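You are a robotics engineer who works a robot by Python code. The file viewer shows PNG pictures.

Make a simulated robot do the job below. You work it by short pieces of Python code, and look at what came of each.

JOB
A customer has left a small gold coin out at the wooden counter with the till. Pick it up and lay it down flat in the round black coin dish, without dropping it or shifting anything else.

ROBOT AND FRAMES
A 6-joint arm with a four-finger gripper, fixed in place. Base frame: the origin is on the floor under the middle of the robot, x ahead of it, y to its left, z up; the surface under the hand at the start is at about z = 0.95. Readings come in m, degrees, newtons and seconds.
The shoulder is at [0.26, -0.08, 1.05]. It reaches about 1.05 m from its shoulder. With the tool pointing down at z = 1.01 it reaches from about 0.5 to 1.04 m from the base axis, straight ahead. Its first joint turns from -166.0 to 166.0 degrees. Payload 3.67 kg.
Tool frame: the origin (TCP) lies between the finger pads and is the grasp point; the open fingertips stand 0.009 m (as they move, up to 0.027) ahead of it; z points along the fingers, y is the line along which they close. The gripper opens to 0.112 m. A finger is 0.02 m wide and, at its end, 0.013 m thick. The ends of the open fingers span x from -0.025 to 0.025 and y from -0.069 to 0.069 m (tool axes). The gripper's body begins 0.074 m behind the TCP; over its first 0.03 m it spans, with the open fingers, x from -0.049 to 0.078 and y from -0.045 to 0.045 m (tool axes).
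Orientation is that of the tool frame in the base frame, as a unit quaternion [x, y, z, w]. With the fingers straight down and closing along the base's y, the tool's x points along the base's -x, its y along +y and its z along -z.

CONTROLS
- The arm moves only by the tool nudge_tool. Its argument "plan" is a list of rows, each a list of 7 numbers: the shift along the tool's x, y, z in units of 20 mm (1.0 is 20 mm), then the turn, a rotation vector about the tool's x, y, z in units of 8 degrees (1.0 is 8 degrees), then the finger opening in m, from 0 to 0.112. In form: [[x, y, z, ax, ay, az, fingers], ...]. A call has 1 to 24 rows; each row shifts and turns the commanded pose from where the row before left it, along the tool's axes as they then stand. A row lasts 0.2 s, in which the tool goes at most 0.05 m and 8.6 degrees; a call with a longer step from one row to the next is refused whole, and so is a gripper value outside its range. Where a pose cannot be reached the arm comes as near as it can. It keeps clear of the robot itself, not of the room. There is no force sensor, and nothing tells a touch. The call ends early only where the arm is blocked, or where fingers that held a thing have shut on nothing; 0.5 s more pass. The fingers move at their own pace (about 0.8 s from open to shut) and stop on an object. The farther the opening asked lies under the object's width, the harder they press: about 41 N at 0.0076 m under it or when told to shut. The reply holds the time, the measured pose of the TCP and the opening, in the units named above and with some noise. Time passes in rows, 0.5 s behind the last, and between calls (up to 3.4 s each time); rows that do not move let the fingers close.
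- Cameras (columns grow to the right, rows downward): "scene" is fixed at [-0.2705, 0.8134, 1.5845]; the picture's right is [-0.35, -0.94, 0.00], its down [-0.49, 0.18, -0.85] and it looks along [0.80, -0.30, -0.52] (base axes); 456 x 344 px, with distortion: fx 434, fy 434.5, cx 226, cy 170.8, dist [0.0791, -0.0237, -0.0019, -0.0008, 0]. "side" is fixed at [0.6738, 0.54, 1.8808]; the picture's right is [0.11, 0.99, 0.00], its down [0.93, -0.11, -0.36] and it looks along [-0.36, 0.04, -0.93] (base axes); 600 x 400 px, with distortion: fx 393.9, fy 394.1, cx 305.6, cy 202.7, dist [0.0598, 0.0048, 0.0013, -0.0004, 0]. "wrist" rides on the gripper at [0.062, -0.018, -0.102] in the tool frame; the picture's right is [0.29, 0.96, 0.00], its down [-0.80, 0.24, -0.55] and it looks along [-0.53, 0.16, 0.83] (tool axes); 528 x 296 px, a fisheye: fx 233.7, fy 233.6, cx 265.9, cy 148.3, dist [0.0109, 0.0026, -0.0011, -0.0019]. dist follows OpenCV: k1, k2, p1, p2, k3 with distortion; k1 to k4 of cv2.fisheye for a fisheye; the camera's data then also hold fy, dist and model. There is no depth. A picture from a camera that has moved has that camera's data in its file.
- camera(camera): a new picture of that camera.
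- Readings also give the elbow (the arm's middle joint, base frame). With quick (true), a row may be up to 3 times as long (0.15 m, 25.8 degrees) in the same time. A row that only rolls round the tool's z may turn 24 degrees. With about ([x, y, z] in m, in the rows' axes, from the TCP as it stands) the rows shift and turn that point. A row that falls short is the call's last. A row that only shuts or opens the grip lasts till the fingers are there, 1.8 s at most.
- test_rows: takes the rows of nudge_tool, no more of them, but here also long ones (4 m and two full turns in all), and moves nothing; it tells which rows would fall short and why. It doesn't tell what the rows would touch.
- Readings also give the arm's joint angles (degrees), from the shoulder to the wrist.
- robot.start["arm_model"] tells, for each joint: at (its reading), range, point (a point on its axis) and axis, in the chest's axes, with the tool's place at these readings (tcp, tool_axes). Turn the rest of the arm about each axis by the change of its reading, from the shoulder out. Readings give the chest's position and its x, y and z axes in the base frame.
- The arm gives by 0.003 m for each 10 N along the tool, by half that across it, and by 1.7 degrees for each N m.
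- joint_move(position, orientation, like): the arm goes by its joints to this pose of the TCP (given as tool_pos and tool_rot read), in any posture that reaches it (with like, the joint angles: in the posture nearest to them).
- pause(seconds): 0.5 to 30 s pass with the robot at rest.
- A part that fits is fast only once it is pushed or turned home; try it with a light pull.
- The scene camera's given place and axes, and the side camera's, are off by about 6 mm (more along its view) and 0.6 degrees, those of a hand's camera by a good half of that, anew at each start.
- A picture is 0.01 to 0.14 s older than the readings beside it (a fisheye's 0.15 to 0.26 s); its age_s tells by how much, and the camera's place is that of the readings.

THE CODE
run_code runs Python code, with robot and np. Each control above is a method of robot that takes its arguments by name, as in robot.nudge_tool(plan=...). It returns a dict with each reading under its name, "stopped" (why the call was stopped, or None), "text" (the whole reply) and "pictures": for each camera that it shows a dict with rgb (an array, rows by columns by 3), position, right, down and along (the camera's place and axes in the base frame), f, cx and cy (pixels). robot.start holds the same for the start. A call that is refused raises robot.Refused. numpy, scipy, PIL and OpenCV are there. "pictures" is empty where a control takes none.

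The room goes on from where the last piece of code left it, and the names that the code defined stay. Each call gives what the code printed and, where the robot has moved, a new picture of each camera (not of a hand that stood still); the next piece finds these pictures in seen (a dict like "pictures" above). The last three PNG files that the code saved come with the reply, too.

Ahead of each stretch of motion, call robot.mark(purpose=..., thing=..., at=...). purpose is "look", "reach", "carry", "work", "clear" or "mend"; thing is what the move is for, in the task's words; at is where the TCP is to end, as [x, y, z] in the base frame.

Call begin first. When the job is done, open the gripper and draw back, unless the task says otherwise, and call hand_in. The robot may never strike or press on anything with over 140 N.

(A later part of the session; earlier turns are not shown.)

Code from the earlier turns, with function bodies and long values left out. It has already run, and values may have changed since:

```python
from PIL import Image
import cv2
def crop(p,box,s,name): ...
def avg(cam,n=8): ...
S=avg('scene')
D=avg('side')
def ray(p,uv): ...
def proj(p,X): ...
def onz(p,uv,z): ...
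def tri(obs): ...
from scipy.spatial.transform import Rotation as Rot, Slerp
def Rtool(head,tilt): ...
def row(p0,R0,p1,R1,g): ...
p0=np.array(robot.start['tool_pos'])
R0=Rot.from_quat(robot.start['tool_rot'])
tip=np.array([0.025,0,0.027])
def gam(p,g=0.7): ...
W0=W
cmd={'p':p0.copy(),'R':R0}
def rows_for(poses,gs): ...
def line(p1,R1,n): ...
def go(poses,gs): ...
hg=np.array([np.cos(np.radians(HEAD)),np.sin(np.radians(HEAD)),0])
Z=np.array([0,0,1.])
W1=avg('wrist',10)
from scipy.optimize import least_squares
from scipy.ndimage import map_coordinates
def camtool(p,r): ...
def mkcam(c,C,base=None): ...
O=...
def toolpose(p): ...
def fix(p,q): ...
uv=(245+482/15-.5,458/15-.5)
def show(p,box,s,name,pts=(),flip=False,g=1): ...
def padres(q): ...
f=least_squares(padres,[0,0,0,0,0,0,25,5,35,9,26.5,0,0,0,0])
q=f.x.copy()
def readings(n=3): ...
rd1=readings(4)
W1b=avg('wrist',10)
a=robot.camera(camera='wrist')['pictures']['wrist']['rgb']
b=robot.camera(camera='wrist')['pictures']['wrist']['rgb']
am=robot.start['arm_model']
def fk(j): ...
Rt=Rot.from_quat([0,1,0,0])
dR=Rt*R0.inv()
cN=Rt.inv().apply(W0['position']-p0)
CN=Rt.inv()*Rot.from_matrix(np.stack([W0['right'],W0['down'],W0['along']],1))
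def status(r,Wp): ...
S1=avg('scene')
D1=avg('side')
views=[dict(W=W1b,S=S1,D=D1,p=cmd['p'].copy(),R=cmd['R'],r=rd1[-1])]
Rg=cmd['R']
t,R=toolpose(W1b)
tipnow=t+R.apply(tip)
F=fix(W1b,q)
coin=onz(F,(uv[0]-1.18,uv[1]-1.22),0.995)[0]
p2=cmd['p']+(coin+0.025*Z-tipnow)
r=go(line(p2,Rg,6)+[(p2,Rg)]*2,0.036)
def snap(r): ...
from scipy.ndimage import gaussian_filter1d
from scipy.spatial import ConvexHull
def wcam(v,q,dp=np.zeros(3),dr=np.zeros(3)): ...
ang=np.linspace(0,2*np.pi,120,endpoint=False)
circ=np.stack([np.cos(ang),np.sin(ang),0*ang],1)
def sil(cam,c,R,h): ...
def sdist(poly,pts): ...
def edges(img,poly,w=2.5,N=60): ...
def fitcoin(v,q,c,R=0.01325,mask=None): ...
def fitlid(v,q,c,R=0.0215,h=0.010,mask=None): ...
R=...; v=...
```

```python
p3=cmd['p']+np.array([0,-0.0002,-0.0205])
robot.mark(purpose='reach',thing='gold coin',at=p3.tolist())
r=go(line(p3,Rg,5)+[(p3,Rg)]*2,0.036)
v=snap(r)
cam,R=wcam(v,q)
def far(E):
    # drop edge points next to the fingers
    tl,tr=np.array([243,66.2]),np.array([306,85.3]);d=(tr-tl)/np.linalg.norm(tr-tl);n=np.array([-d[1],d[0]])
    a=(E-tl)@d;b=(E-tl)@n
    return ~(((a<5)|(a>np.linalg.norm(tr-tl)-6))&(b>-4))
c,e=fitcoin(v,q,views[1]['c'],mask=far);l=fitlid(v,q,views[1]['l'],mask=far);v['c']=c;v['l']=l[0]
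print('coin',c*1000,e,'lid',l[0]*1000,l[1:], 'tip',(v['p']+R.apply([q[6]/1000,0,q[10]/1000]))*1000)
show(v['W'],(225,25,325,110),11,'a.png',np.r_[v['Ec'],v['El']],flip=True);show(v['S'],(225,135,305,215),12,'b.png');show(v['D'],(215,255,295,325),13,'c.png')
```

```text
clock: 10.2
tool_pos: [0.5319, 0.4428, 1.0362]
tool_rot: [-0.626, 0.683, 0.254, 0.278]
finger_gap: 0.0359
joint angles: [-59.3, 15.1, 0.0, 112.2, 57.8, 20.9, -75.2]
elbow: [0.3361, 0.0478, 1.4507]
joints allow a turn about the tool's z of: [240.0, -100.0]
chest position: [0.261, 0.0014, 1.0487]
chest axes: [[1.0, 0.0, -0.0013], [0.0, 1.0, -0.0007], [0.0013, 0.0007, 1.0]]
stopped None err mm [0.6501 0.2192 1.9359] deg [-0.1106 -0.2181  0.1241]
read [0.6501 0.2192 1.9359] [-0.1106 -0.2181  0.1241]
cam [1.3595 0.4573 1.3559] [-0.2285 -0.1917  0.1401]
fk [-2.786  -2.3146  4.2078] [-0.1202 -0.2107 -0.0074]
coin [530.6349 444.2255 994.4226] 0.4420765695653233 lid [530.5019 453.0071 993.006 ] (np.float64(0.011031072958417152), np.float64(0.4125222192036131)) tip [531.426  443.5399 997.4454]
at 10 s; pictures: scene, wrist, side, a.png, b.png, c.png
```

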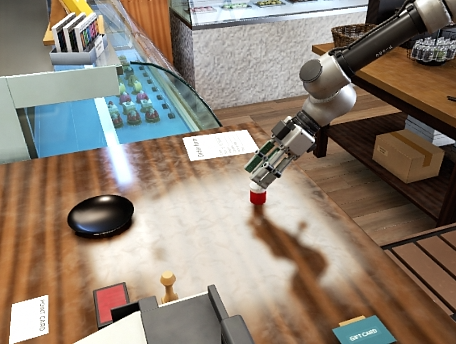

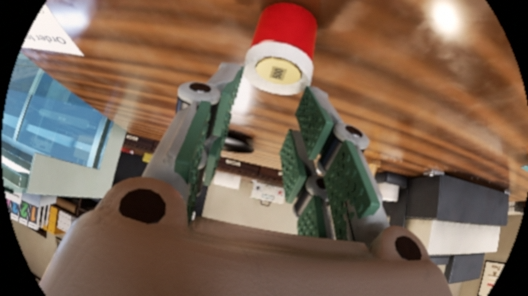

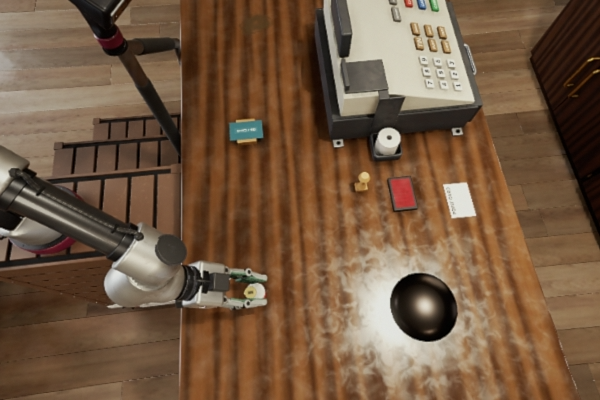

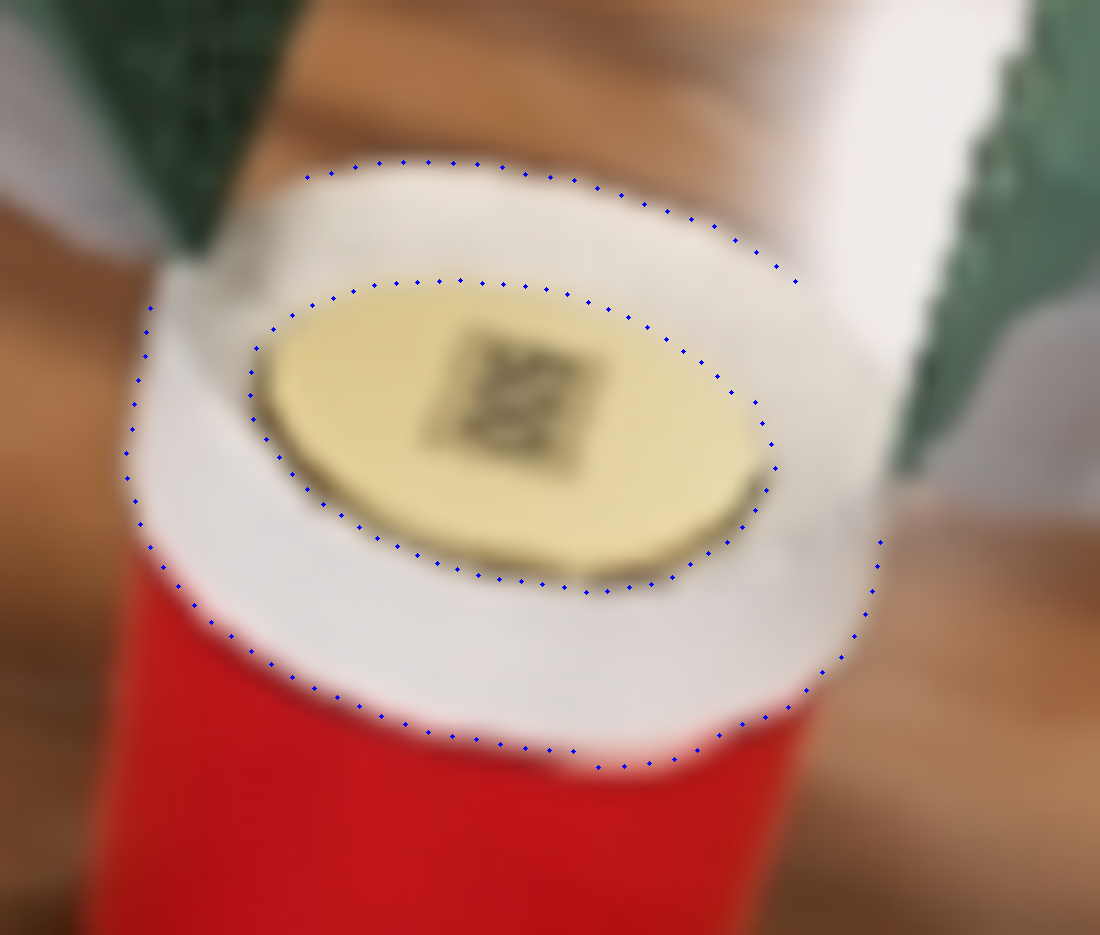

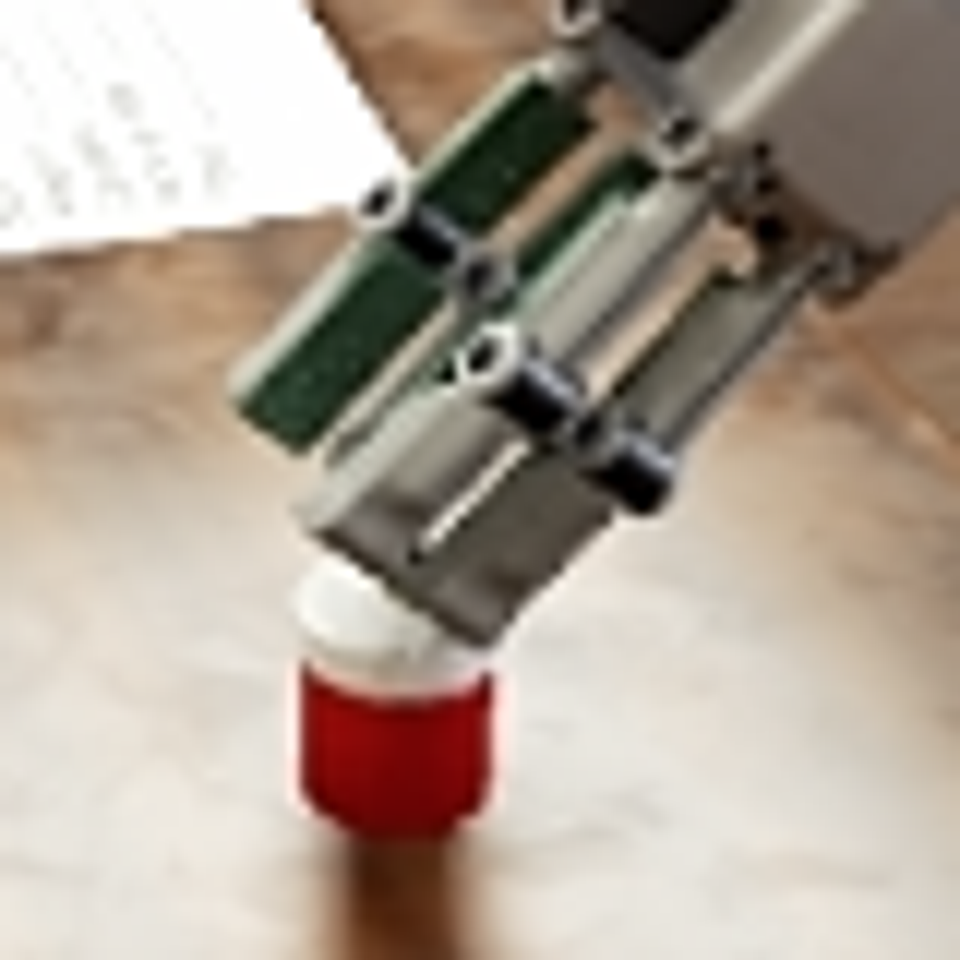

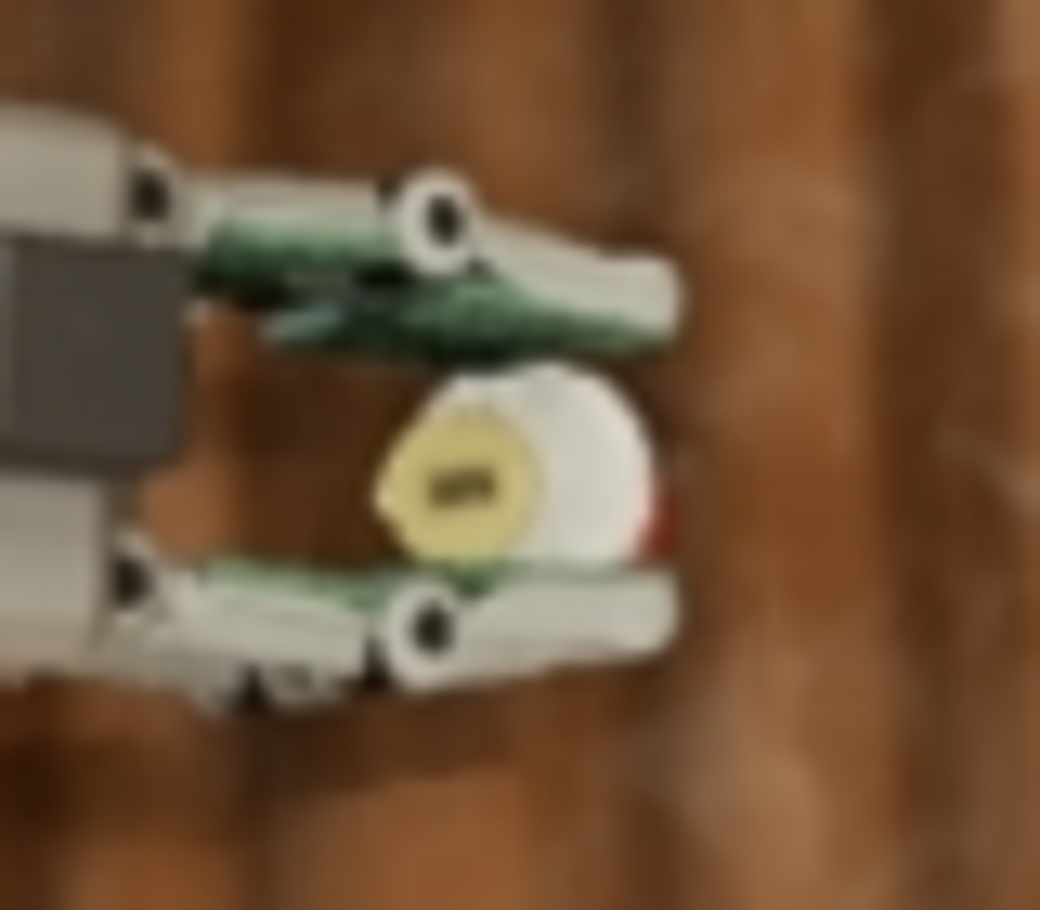

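```python
O[18]=(1,1,0,0,306.2,85.4);O[13]=(1,-1,0,0,243.1,66.3)
def ba(x,vs,full=False):
    q=x[:15];c=x[15:18]/1000;l=np.r_[x[18:20]/1000,c[2]-0.0018];Rc,Rl,h=x[20:23]/1000;bc,bl=x[23:25]
    res=[padres(q),[(q[11]-q[13])/0.25,(Rc*1000-13.25)/RS,bc/0.2,bl/0.2,(q[10]-27)/0.4]]
    for i,v in enumerate(vs):
        dp=x[25+6*i:28+6*i];dr=x[28+6*i:31+6*i]
        t,Rf=fk(v['r']['joint angles']);e=(t-v['p'])*1000-fk0
        cam,R=wcam(v,q,dp/1000,dr)
        res+=[(sdist(sil(cam,c,Rc,0.0018),v['Ec'])-bc)/0.6,(sdist(sil(cam,l,Rl,h),v['El'])-bl)/0.5,(dp-0.6*e)/0.3,dr/0.06]
        if full: print(i,dp,dr,'tip-coin(top) [along,left,up]',np.array([hg,np.cross(Z,hg),Z])@(v['p']+dp/1000+R.apply([q[6]/1000,0,q[10]/1000])-c)*1000)
    return np.concatenate(res)
fk0=np.mean([(fk(v['r']['joint angles'])[0]-v['p'])*1000 for v in views],0)
for RS in (1,0.05):
    x0=np.r_[q,531,444,995,531,453,13.25,21.5,11,0,0,np.zeros(6*len(views))]
    f=least_squares(ba,x0,args=(views,),loss='soft_l1');sd=np.sqrt(np.diag(np.linalg.inv(f.jac.T@f.jac)))
    print(f.x[:25]);print(sd[:25]);ba(f.x,views,True)
xb=f.x;qb=xb[:15]
v=views[-1];cam,R=wcam(v,qb,xb[-6:-3]/1000,xb[-3:]);t=v['p']+xb[-6:-3]/1000;c=xb[15:18]/1000
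T=np.array([t+R.apply([a,s*0.0187,qb[10]/1000]) for a in (.025,.005,-.005,-.025) for s in (-1,1)])
offD=np.array([215+463/13-.5,255+487/13-.5])-proj(v['D'],c)[0];offS=np.array([261.7,182.6])-proj(v['S'],c)[0];print(offD,offS)
lid=np.r_[xb[18:20]/1000,c[2]-0.0018]
show(v['D'],(230,265,280,315),20,'a.png',proj(v['D'],np.r_[T,c+0.01325*circ[::6],lid+0.0215*circ[::6]])+offD)
show(v['S'],(235,155,285,210),18,'b.png',proj(v['S'],np.r_[T,lid+0.0215*circ[::6]])+offS)
show(v['W'],(225,35,325,120),11,'c.png',proj(cam,np.r_[T,c+0.01325*circ[::4],lid+0.0215*circ[::4]]),flip=True)
```

```text
[ -2.2798   1.5551   0.4967  -0.5866   0.1688   0.0065  24.9971   5.2487
  44.5008   9.0481  26.957    0.8217   3.1047   0.8076   2.329  531.317
 443.4074 995.1874 531.2273 453.2493  13.5872  21.4836  11.3162  -0.3678
  -0.0993]
[0.5128 0.3992 0.9302 0.176  0.1699 0.0819 0.1887 0.1122 0.4483 0.3561
 0.3356 0.3649 0.5165 0.2631 0.1747 0.2851 1.4988 0.9497 0.2898 1.6405
 0.2389 0.3013 0.2801 0.195  0.1886]
0 [-0.5958  0.3534 -0.1548] [-0.0292  0.0147  0.0064] tip-coin(top) [along,left,up] [-63.091    1.3329  89.6259]
1 [-0.3056 -0.3781  0.0016] [ 0.0094 -0.0111 -0.0098] tip-coin(top) [along,left,up] [-0.1085  0.1834 22.8268]
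2 [0.6307 0.003  0.1531] [ 0.0184 -0.0193 -0.0136] tip-coin(top) [along,left,up] [ 0.1588 -0.7394  2.4784]
[ -2.2722   1.5578   0.5051  -0.5908   0.1664   0.0068  24.9976   5.249
  44.4961   9.049   26.9564   0.8205   3.1058   0.8064   2.3287 531.377
 442.368  995.967  531.2822 452.1168  13.2664  21.2349  11.1507  -0.1583
  -0.0031]
[0.5166 0.397  0.9323 0.1794 0.1688 0.082  0.1888 0.1122 0.4498 0.3562
 0.3357 0.3651 0.5172 0.2633 0.1747 0.2777 1.2997 0.7731 0.2825 1.4126
 0.0524 0.2225 0.2381 0.1099 0.157 ]
0 [-0.5388  0.3326 -0.2457] [-0.0278  0.0217  0.0063] tip-coin(top) [along,left,up] [-62.0819   1.4239  88.7554]
1 [-0.3056 -0.3822 -0.019 ] [ 0.0094 -0.0122 -0.0097] tip-coin(top) [along,left,up] [ 0.9175  0.3335 22.0267]
2 [0.6203 0.0564 0.2729] [ 0.0173 -0.0259 -0.0131] tip-coin(top) [along,left,up] [ 1.2447 -0.5733  1.8189]
[-4.0558 -0.8022] [ 7.1837 -5.2092]
at 10 s; pictures: a.png, b.png, c.png
```

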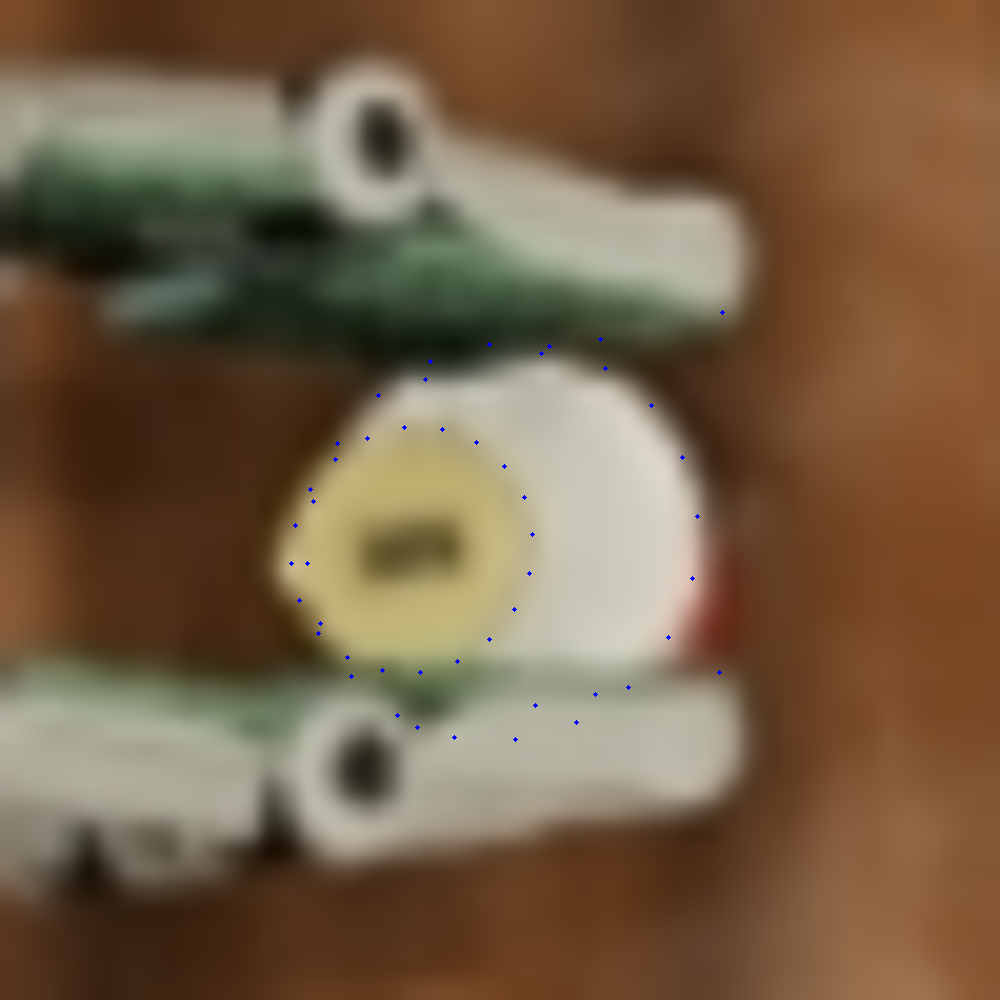

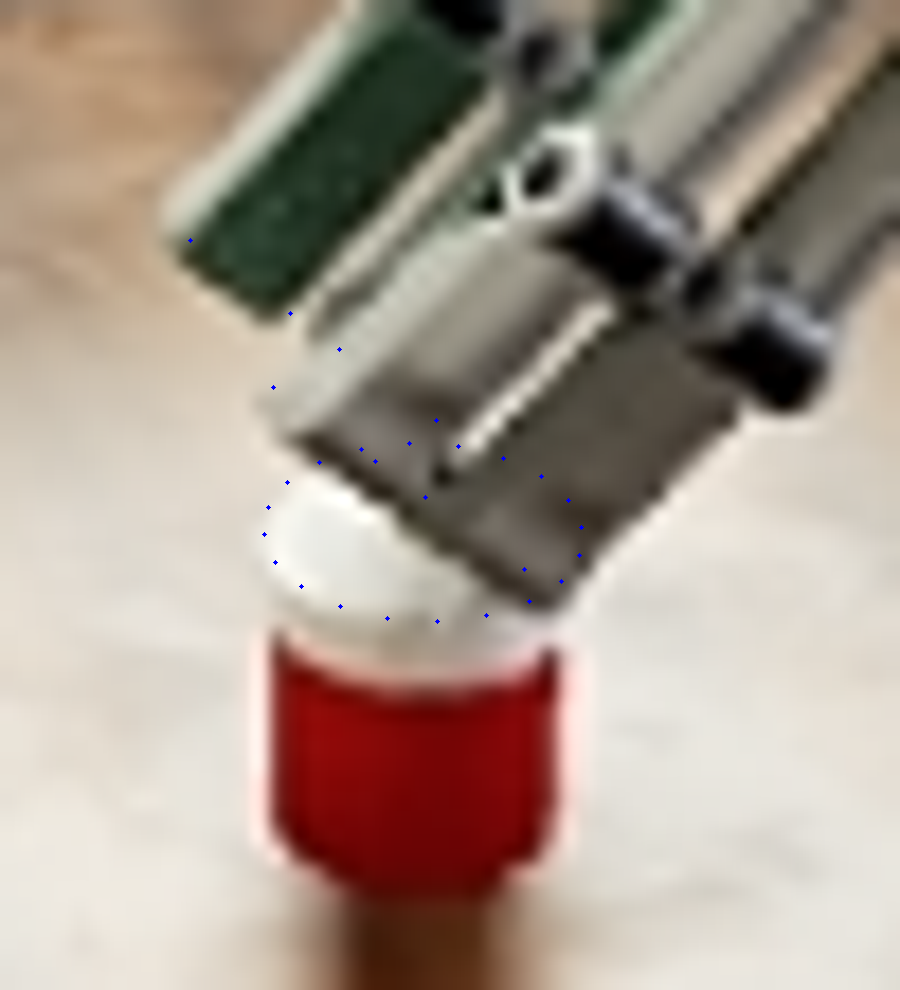

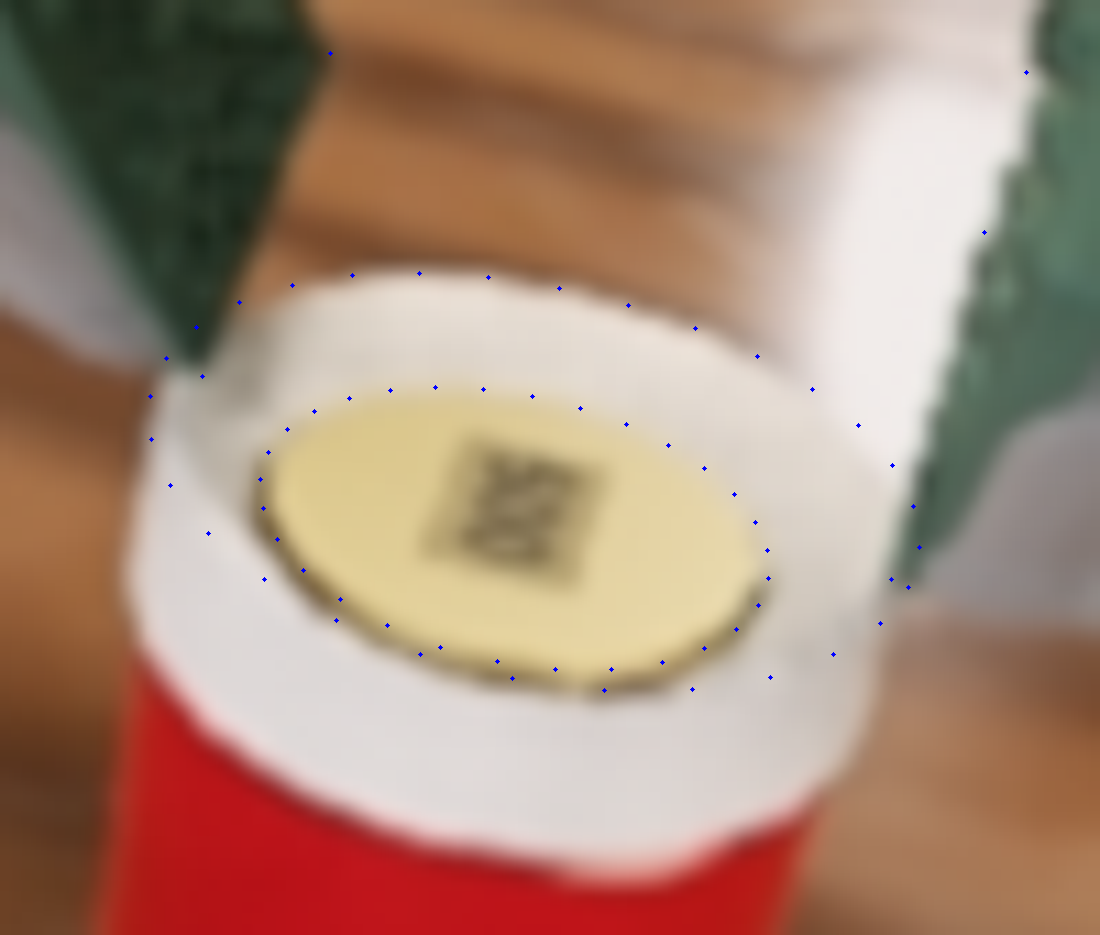

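```python
def overlay(p,box,s,polys,g=1):
    im=np.array(Image.fromarray(gam(p,g)).crop(box).resize(((box[2]-box[0])*s,(box[3]-box[1])*s),Image.BICUBIC))
    for pl in polys:
        pts=((np.array(pl)+.5-box[:2])*s-.5)*16
        cv2.polylines(im,[pts.round().astype(np.int32)],True,(0,0,255),1,cv2.LINE_AA,4)
    return im
def pads(t,R,q,half=17.95,st=1):
    out=[];dy=q[11:15].reshape(2,2)[st];zt=q[9+st]
    for s in (-1,1):
        for a,b in ((q[6],q[7]),(-q[7],-q[6])):
            out.append(t+R.apply(np.array([[a,s*(half+dy[0]),zt],[b,s*(half+dy[0]),zt],[b,s*(half+dy[1]),zt-q[8]],[a,s*(half+dy[1]),zt-q[8]]])/1000))
    return out
jar=[c+0.01325*circ,lid+xb[21]/1000*circ,lid+xb[21]/1000*circ-xb[22]/1000*Z]
A=[];B=[]
for i,v in enumerate(views):
    dp,dr=xb[25+6*i:28+6*i]/1000,xb[28+6*i:31+6*i];cam,R=wcam(v,qb,dp,dr);t=v['p']+dp
    u=(proj(v['S'],t)[0]+offS).astype(int)
    A.append(overlay(v['S'],(u[0]-20,u[1]-16,u[0]+16,u[1]+54),14,[proj(v['S'],X)+offS for X in pads(t,R,qb)+jar]))
    u=(proj(v['D'],t)[0]+offD).astype(int)
    B.append(overlay(v['D'],(u[0]-20,u[1]-18,u[0]+24,u[1]+22),12,[proj(v['D'],X)+offD for X in pads(t,R,qb)+jar[:2]],0.8))
Image.fromarray(np.hstack(A)).save('a.png');Image.fromarray(np.hstack(B)).save('b.png')
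Image.fromarray(np.hstack([overlay(S,(243,175,273,210),22,[proj(S,X)+offS for X in jar],1.5),overlay(D,(240,275,270,310),22,[proj(D,X)+offD for X in jar],1.5)])).save('c.png')
```

```text
at 10 s; pictures: a.png, b.png, c.png
```

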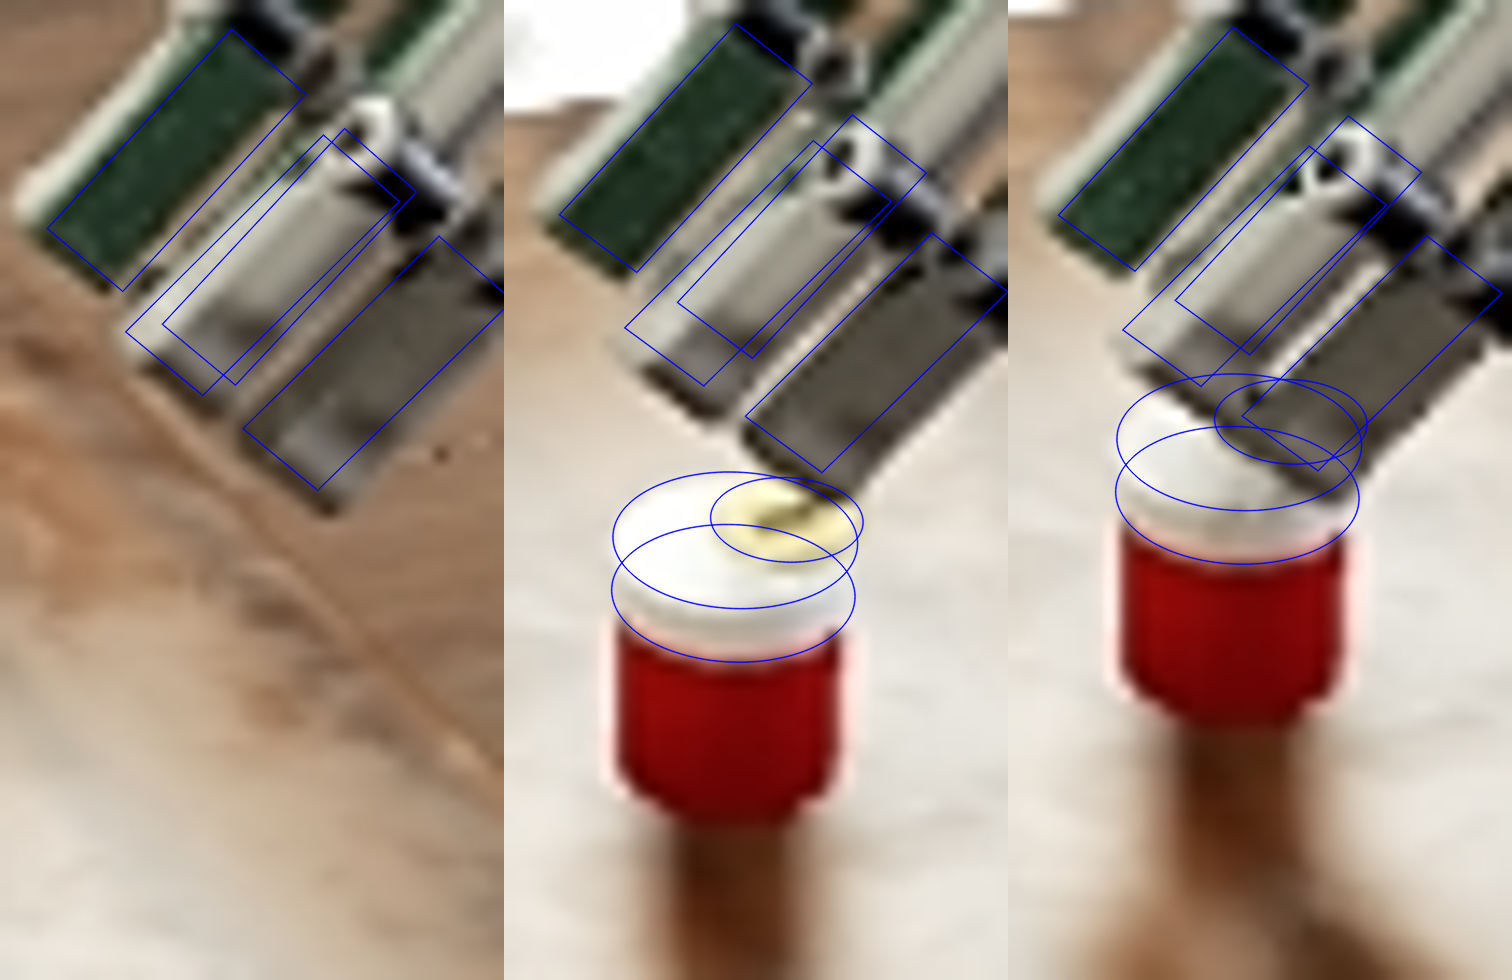

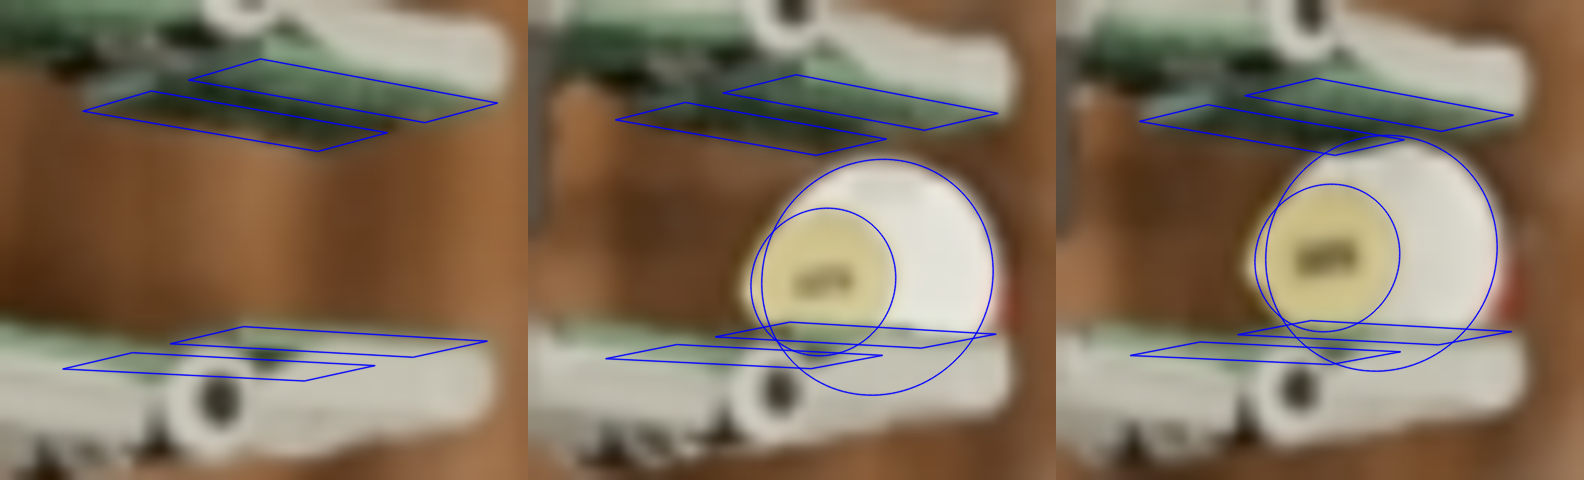

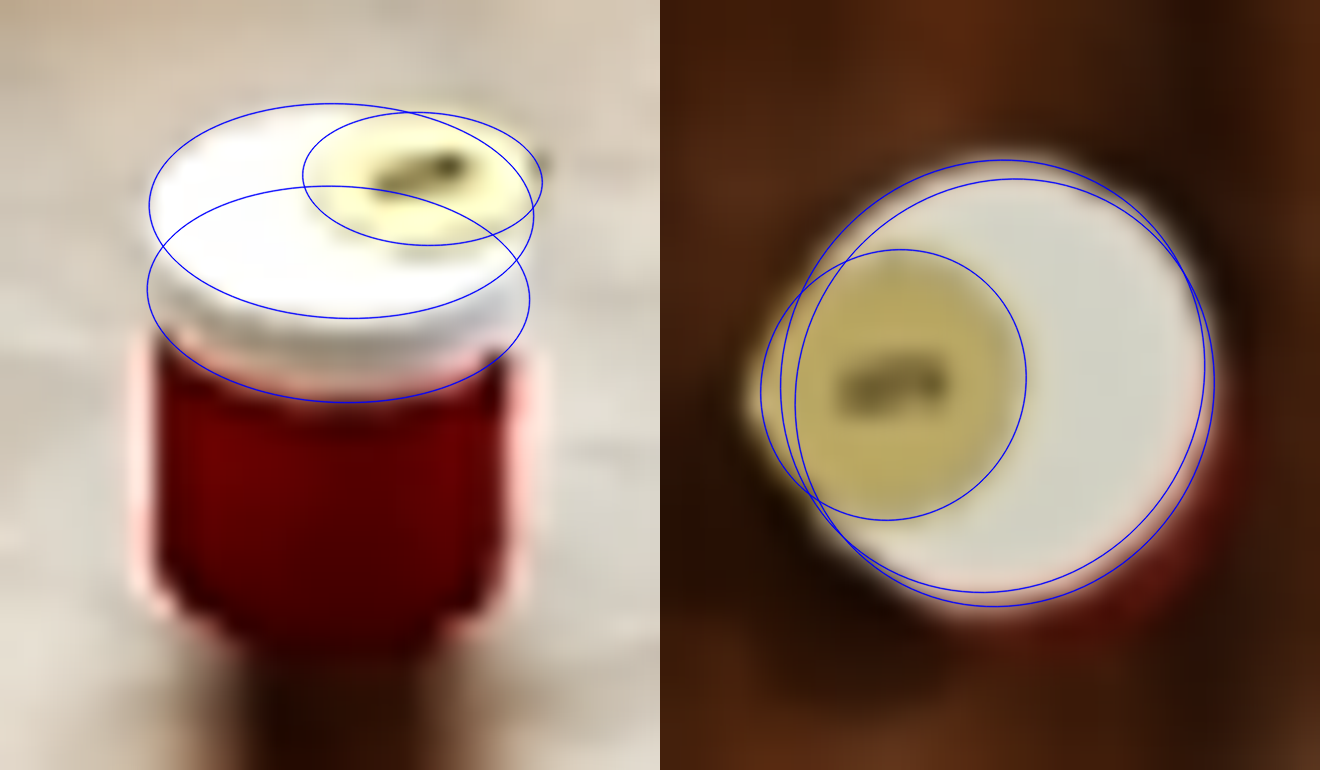

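```python
lg=np.cross(Z,hg)
p4=cmd['p']-0.0020*hg+0.0006*lg-0.0037*Z
robot.mark(purpose='reach',thing='gold coin',at=p4.tolist())
r=go(line(p4,Rg,3)+[(p4,Rg)]*2,0.032)
v=snap(r)
def rel(v,mask=None,c0=None):
    cam,R=wcam(v,qb);cc,e=fitcoin(v,qb,c if c0 is None else c0,mask=mask)
    tp=v['p']+R.apply([qb[6]/1000,0,qb[10]/1000]);d=np.array([hg,lg,Z])@(tp-cc+0.0018*Z)*1000
    print('tip-coin bottom',d,'perp',d[0]*.5+d[2]*.866,'coin',cc*1000,e);return cc
rel(views[-2]);rel(v)
show(v['W'],(225,35,325,120),11,'a.png',flip=True);show(v['S'],(235,155,285,210),18,'b.png');show(v['D'],(230,265,280,315),20,'c.png')
```

```text
clock: 11.3
tool_pos: [0.5292, 0.4409, 1.0336]
tool_rot: [-0.626, 0.683, 0.254, 0.278]
finger_gap: 0.032
joint angles: [-59.1, 15.0, 0.0, 112.6, 58.9, 20.8, -76.4]
elbow: [0.3355, 0.0464, 1.4469]
joints allow a turn about the tool's z of: [250.0, -90.0]
chest position: [0.2609, 0.0014, 1.0487]
chest axes: [[1.0, 0.0, -0.0012], [0.0, 1.0, -0.0006], [0.0012, 0.0006, 1.0]]
stopped None err mm [-1.2778  0.2593  3.0359] deg [-0.1106 -0.2181  0.1241]
read [-1.2778  0.2593  3.0359] [-0.1106 -0.2181  0.1241]
cam [-1.6687 -1.2262  3.317 ] [-0.2803 -0.1773  0.043 ]
fk [-2.741  -2.3606  6.4965] [-0.074  -0.3444  0.055 ]
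tip-coin bottom [-0.3952 -0.7469  4.5975] perp 3.783823106463116 coin [530.7115 443.945  994.715 ] 0.39638293323102386
tip-coin bottom [-0.5988 -0.0648  1.6569] perp 1.135480464820918 coin [530.6367 442.1483 993.9556] 0.47533930185589357
at 11 s; pictures: scene, wrist, side, a.png, b.png, c.png
```

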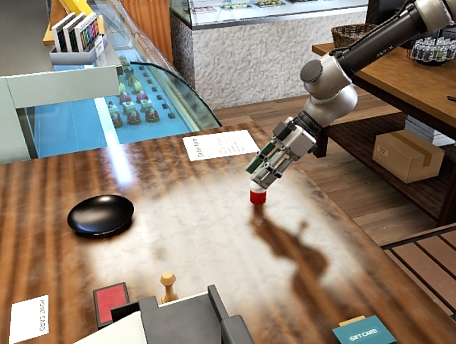

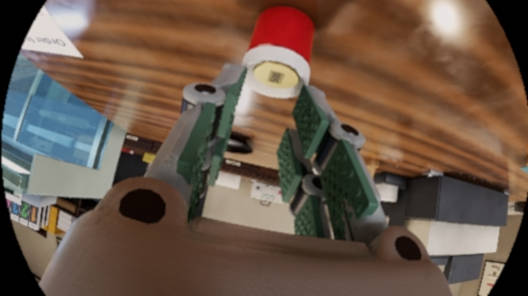

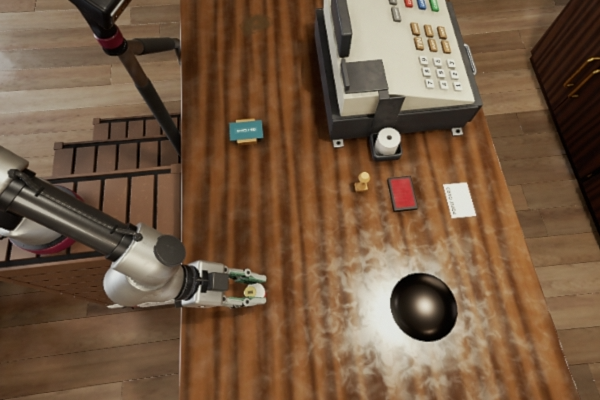

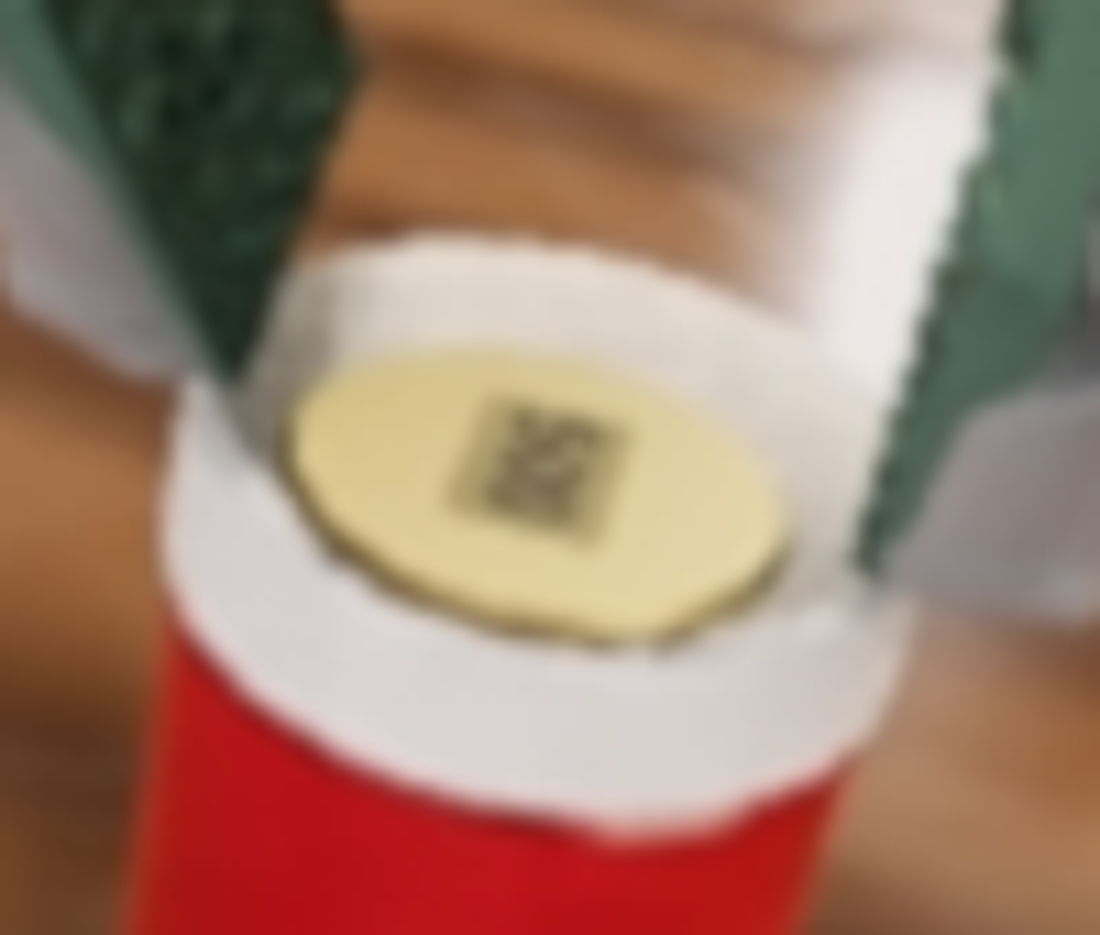

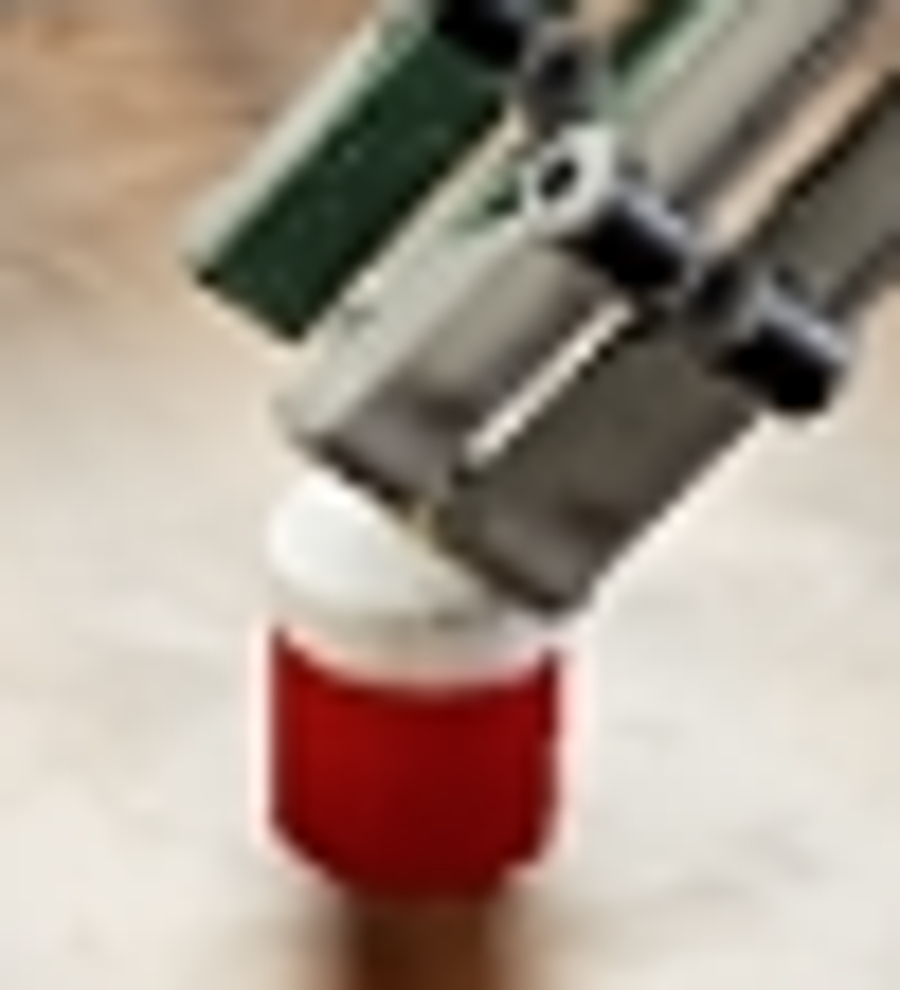

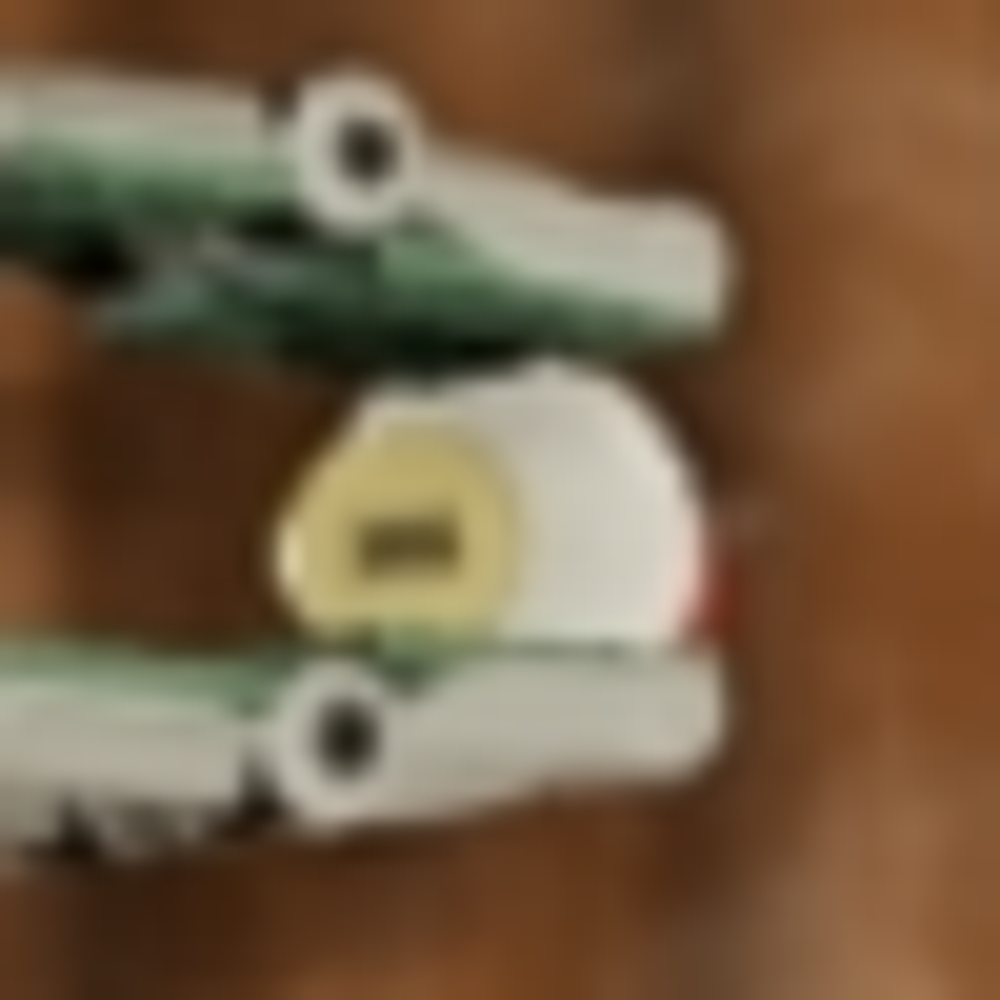

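```python
j0=np.array(views[-2]['r']['joint angles']);t0,R0_=fk(j0);idx=[0,1,3,4,5,6]
def ikres(d):
    j=j0.copy();j[idx]+=d;t,R=fk(j);return np.r_[(t-t0-(views[-1]['p']-views[-2]['p']))*1000,np.degrees((R*R0_.inv()).as_rotvec())*10]
print('expected joint change',least_squares(ikres,np.zeros(6)).x,'actual',(np.array(views[-1]['r']['joint angles'])-j0)[idx])
def ecc(a,b,box,mode=cv2.MOTION_TRANSLATION):
    a=a['f32'][box[1]:box[3],box[0]:box[2]].mean(2).astype('f4');B=b['f32'].mean(2).astype('f4')
    M=np.array([[1,0,box[0]],[0,1,box[1]]],'f4');cc,M=cv2.findTransformECC(a,B,M,mode,(3,200,1e-6),None,3);return round(cc,3),M[:,2]-box[:2]
a,b=views[-2],views[-1]
print('scene body',ecc(a['S'],b['S'],(280,122,308,152)),'jar',ecc(a['S'],b['S'],(246,192,270,208)))
print('side body',ecc(a['D'],b['D'],(198,266,226,304)))
print('wrist far bg',ecc(a['W'],b['W'],(215,165,275,215)),ecc(a['W'],b['W'],(10,140,80,215)),ecc(a['W'],b['W'],(420,180,500,250)))
X=a['p']+a['R'].apply([0,0,-0.1])
for nm,d in (('along',hg),('left',lg),('up',Z)): print(nm,proj(S,X+d*.001)-proj(S,X),proj(D,X+d*.001)-proj(D,X))
ims=[]
for v in (a,b):
    im=cv2.resize(v['W']['f32'][55:105,232:320],None,fx=12,fy=12,interpolation=cv2.INTER_CUBIC)[::-1,::-1];ims.append(np.clip((im-110)*2.1,0,255).astype('u1'))
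Image.fromarray(np.vstack(ims)).save('a.png')
```

```text
expected joint change [ 0.2213  0.1272  0.4143  1.3187 -0.1338 -1.5553] actual [ 0.2 -0.1  0.4  1.1 -0.1 -1.2]
scene body (0.994, array([1.0246, 0.7778])) jar (0.998, array([0.0637, 0.1805]))
side body (0.996, array([-0.9464, -0.5023]))
wrist far bg (0.988, array([1.0051, 0.3611])) (0.993, array([0.2693, 0.4408])) (0.998, array([-0.5269,  0.5375]))
along [[-0.4008  0.054 ]] [[ 0.5206 -0.0178]]
left [[0.1604 0.1945]] [[ 0.0338 -0.523 ]]
up [[ 0.0308 -0.3795]] [[-0.1146 -0.0864]]
at 11 s; pictures: a.png
```

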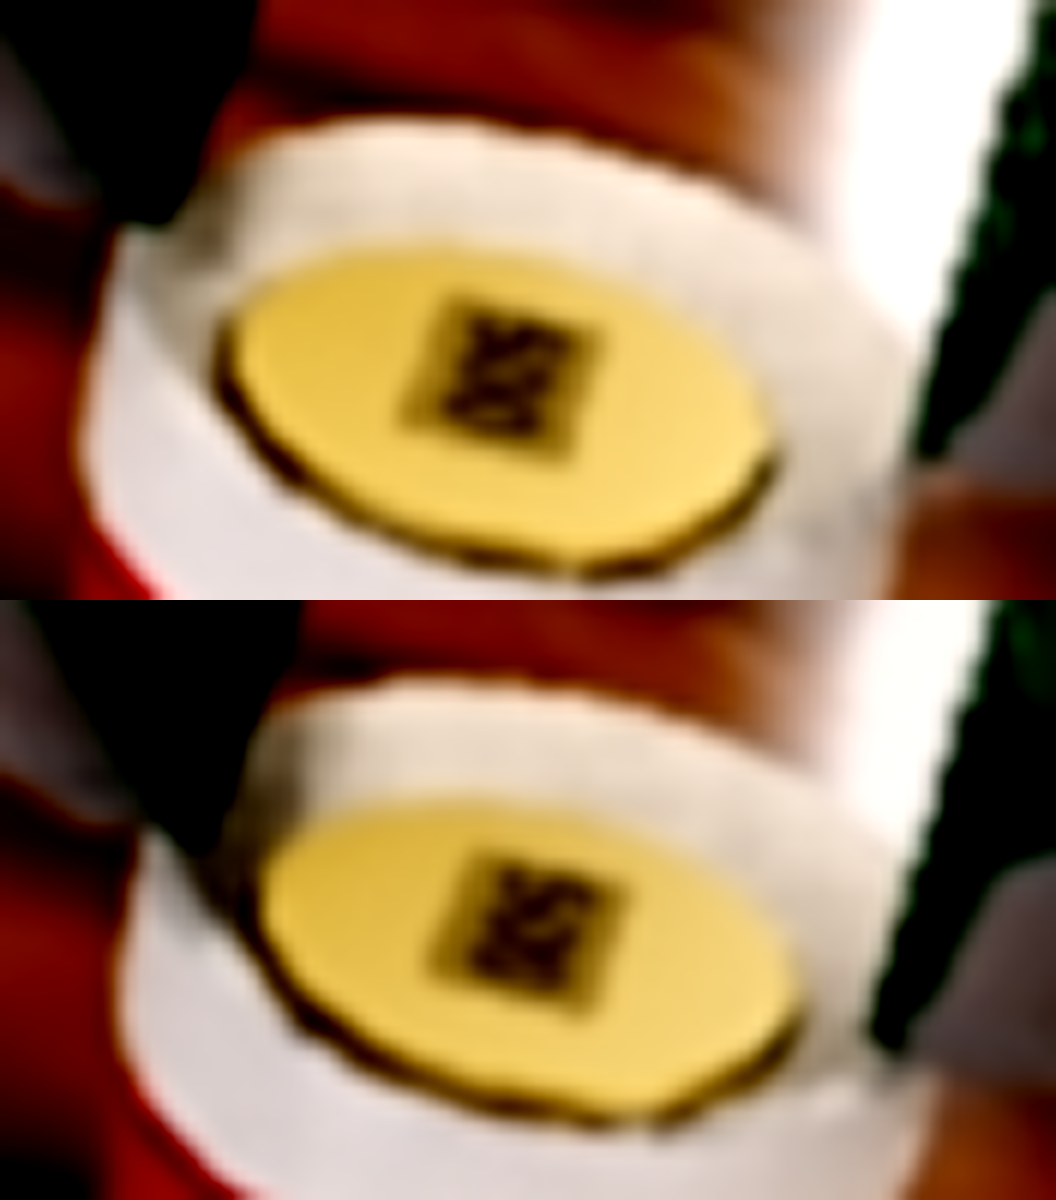

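```python
v=views[-1];v['W']=avg('wrist',30)
cam,R=wcam(v,qb)
def far2(E):
    tl,tr=np.array([246,67.2]),np.array([303.5,84.5]);d=(tr-tl)/np.linalg.norm(tr-tl);n=np.array([-d[1],d[0]])
    a=(E-tl)@d;b=(E-tl)@n
    return ~(((a<20)|(a>np.linalg.norm(tr-tl)-7))&(b>-4))
for Rc in (0.01325,0.0136):
    cc,e=fitcoin(v,qb,c,R=Rc);print(Rc,cc*1000,e)
    for u in [(245.8,66.8),(303.7,84.2)]:
        print(u,np.array([hg,lg,Z])@(onz(cam,u,cc[2]-0.0018)[0]-cc)*1000)
l=fitlid(v,qb,cc+0.0097*hg-0.0018*Z,mask=far2);print(l, np.array([hg,lg,Z])@(l[0]-cc)*1000)
cc,e=fitcoin(v,qb,c)
ld=cc+0.0097*hg+0.0009*lg-0.0018*Z
polys=[proj(cam,X) for X in [cc+0.01325*circ,cc+0.01325*circ-0.0018*Z,ld+0.0215*circ,ld+0.0215*circ-0.0111*Z,np.array([cc-0.0018*Z+k*0.001*lg for k in list(range(-20,21))+list(range(20,-21,-1))])]+pads(v['p'],R,qb,16.0)]]
Image.fromarray(overlay(v['W'],(232,38,320,105),15,polys,0.8)[::-1,::-1]).save('a.png')
Image.fromarray(np.hstack([overlay(v['W'],(288,68,328,108),18,[],0.6)[::-1,::-1],overlay(v['W'],(220,50,260,90),18,[],1)[::-1,::-1]])).save('b.png')
```

```text
Traceback (most recent call last):
  File "code17", line 15
    polys=[proj(cam,X) for X in [cc+0.01325*circ,cc+0.01325*circ-0.0018*Z,ld+0.0215*circ,ld+0.0215*circ-0.0111*Z,np.array([cc-0.0018*Z+k*0.001*lg for k in list(range(-20,21))+list(range(20,-21,-1))])]+pads(v['p'],R,qb,16.0)]]
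                                                                                                                                                                                                                                ^
SyntaxError: unmatched ']'
at 11 s; pictures: none, as the robot has not moved
```

```python
v=views[-1];v['W']=avg('wrist',30)
cam,R=wcam(v,qb)
def far2(E):
    tl,tr=np.array([246,67.2]),np.array([303.5,84.5]);d=(tr-tl)/np.linalg.norm(tr-tl);n=np.array([-d[1],d[0]])
    a=(E-tl)@d;b=(E-tl)@n
    return ~(((a<20)|(a>np.linalg.norm(tr-tl)-7))&(b>-4))
for Rc in (0.01325,0.0136):
    cc,e=fitcoin(v,qb,c,R=Rc);print(Rc,cc*1000,e)
    for u in [(245.8,66.8),(303.7,84.2)]:
        print(u,np.array([hg,lg,Z])@(onz(cam,u,cc[2]-0.0018)[0]-cc)*1000)
l=fitlid(v,qb,cc+0.0097*hg-0.0018*Z,mask=far2);print(l, np.array([hg,lg,Z])@(l[0]-cc)*1000)
cc,e=fitcoin(v,qb,c)
ld=cc+0.0097*hg+0.0009*lg-0.0018*Z
shapes=[cc+0.01325*circ,cc+0.01325*circ-0.0018*Z,ld+0.0215*circ,ld+0.0215*circ-0.0111*Z,np.array([cc-0.0018*Z+k*0.001*lg for k in list(range(-20,21))+list(range(20,-21,-1))])]+pads(v['p'],R,qb,16.0)
Image.fromarray(overlay(v['W'],(232,38,320,105),15,[proj(cam,X) for X in shapes],0.8)[::-1,::-1]).save('a.png')
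Image.fromarray(np.hstack([overlay(v['W'],(288,68,328,108),18,[],0.6)[::-1,::-1],overlay(v['W'],(220,50,260,90),18,[],1)[::-1,::-1]])).save('b.png')
```

```text
0.01325 [530.6314 442.205  993.9215] 0.5078124836187289
(245.8, 66.8) [  1.5576 -17.5299  -1.8   ]
(303.7, 84.2) [ 1.7715 17.7733 -1.8   ]
0.0136 [530.475  445.0251 992.2537] 0.5008420990347164
(245.8, 66.8) [  1.5577 -17.964   -1.8   ]
(303.7, 84.2) [ 1.7767 18.1842 -1.8   ]
(array([0.531 , 0.4533, 0.9916]), np.float64(0.011793778274553508), np.float64(0.38643142958495946)) [ 8.3239  0.1747 -0.6549]
at 11 s; pictures: a.png, b.png
```

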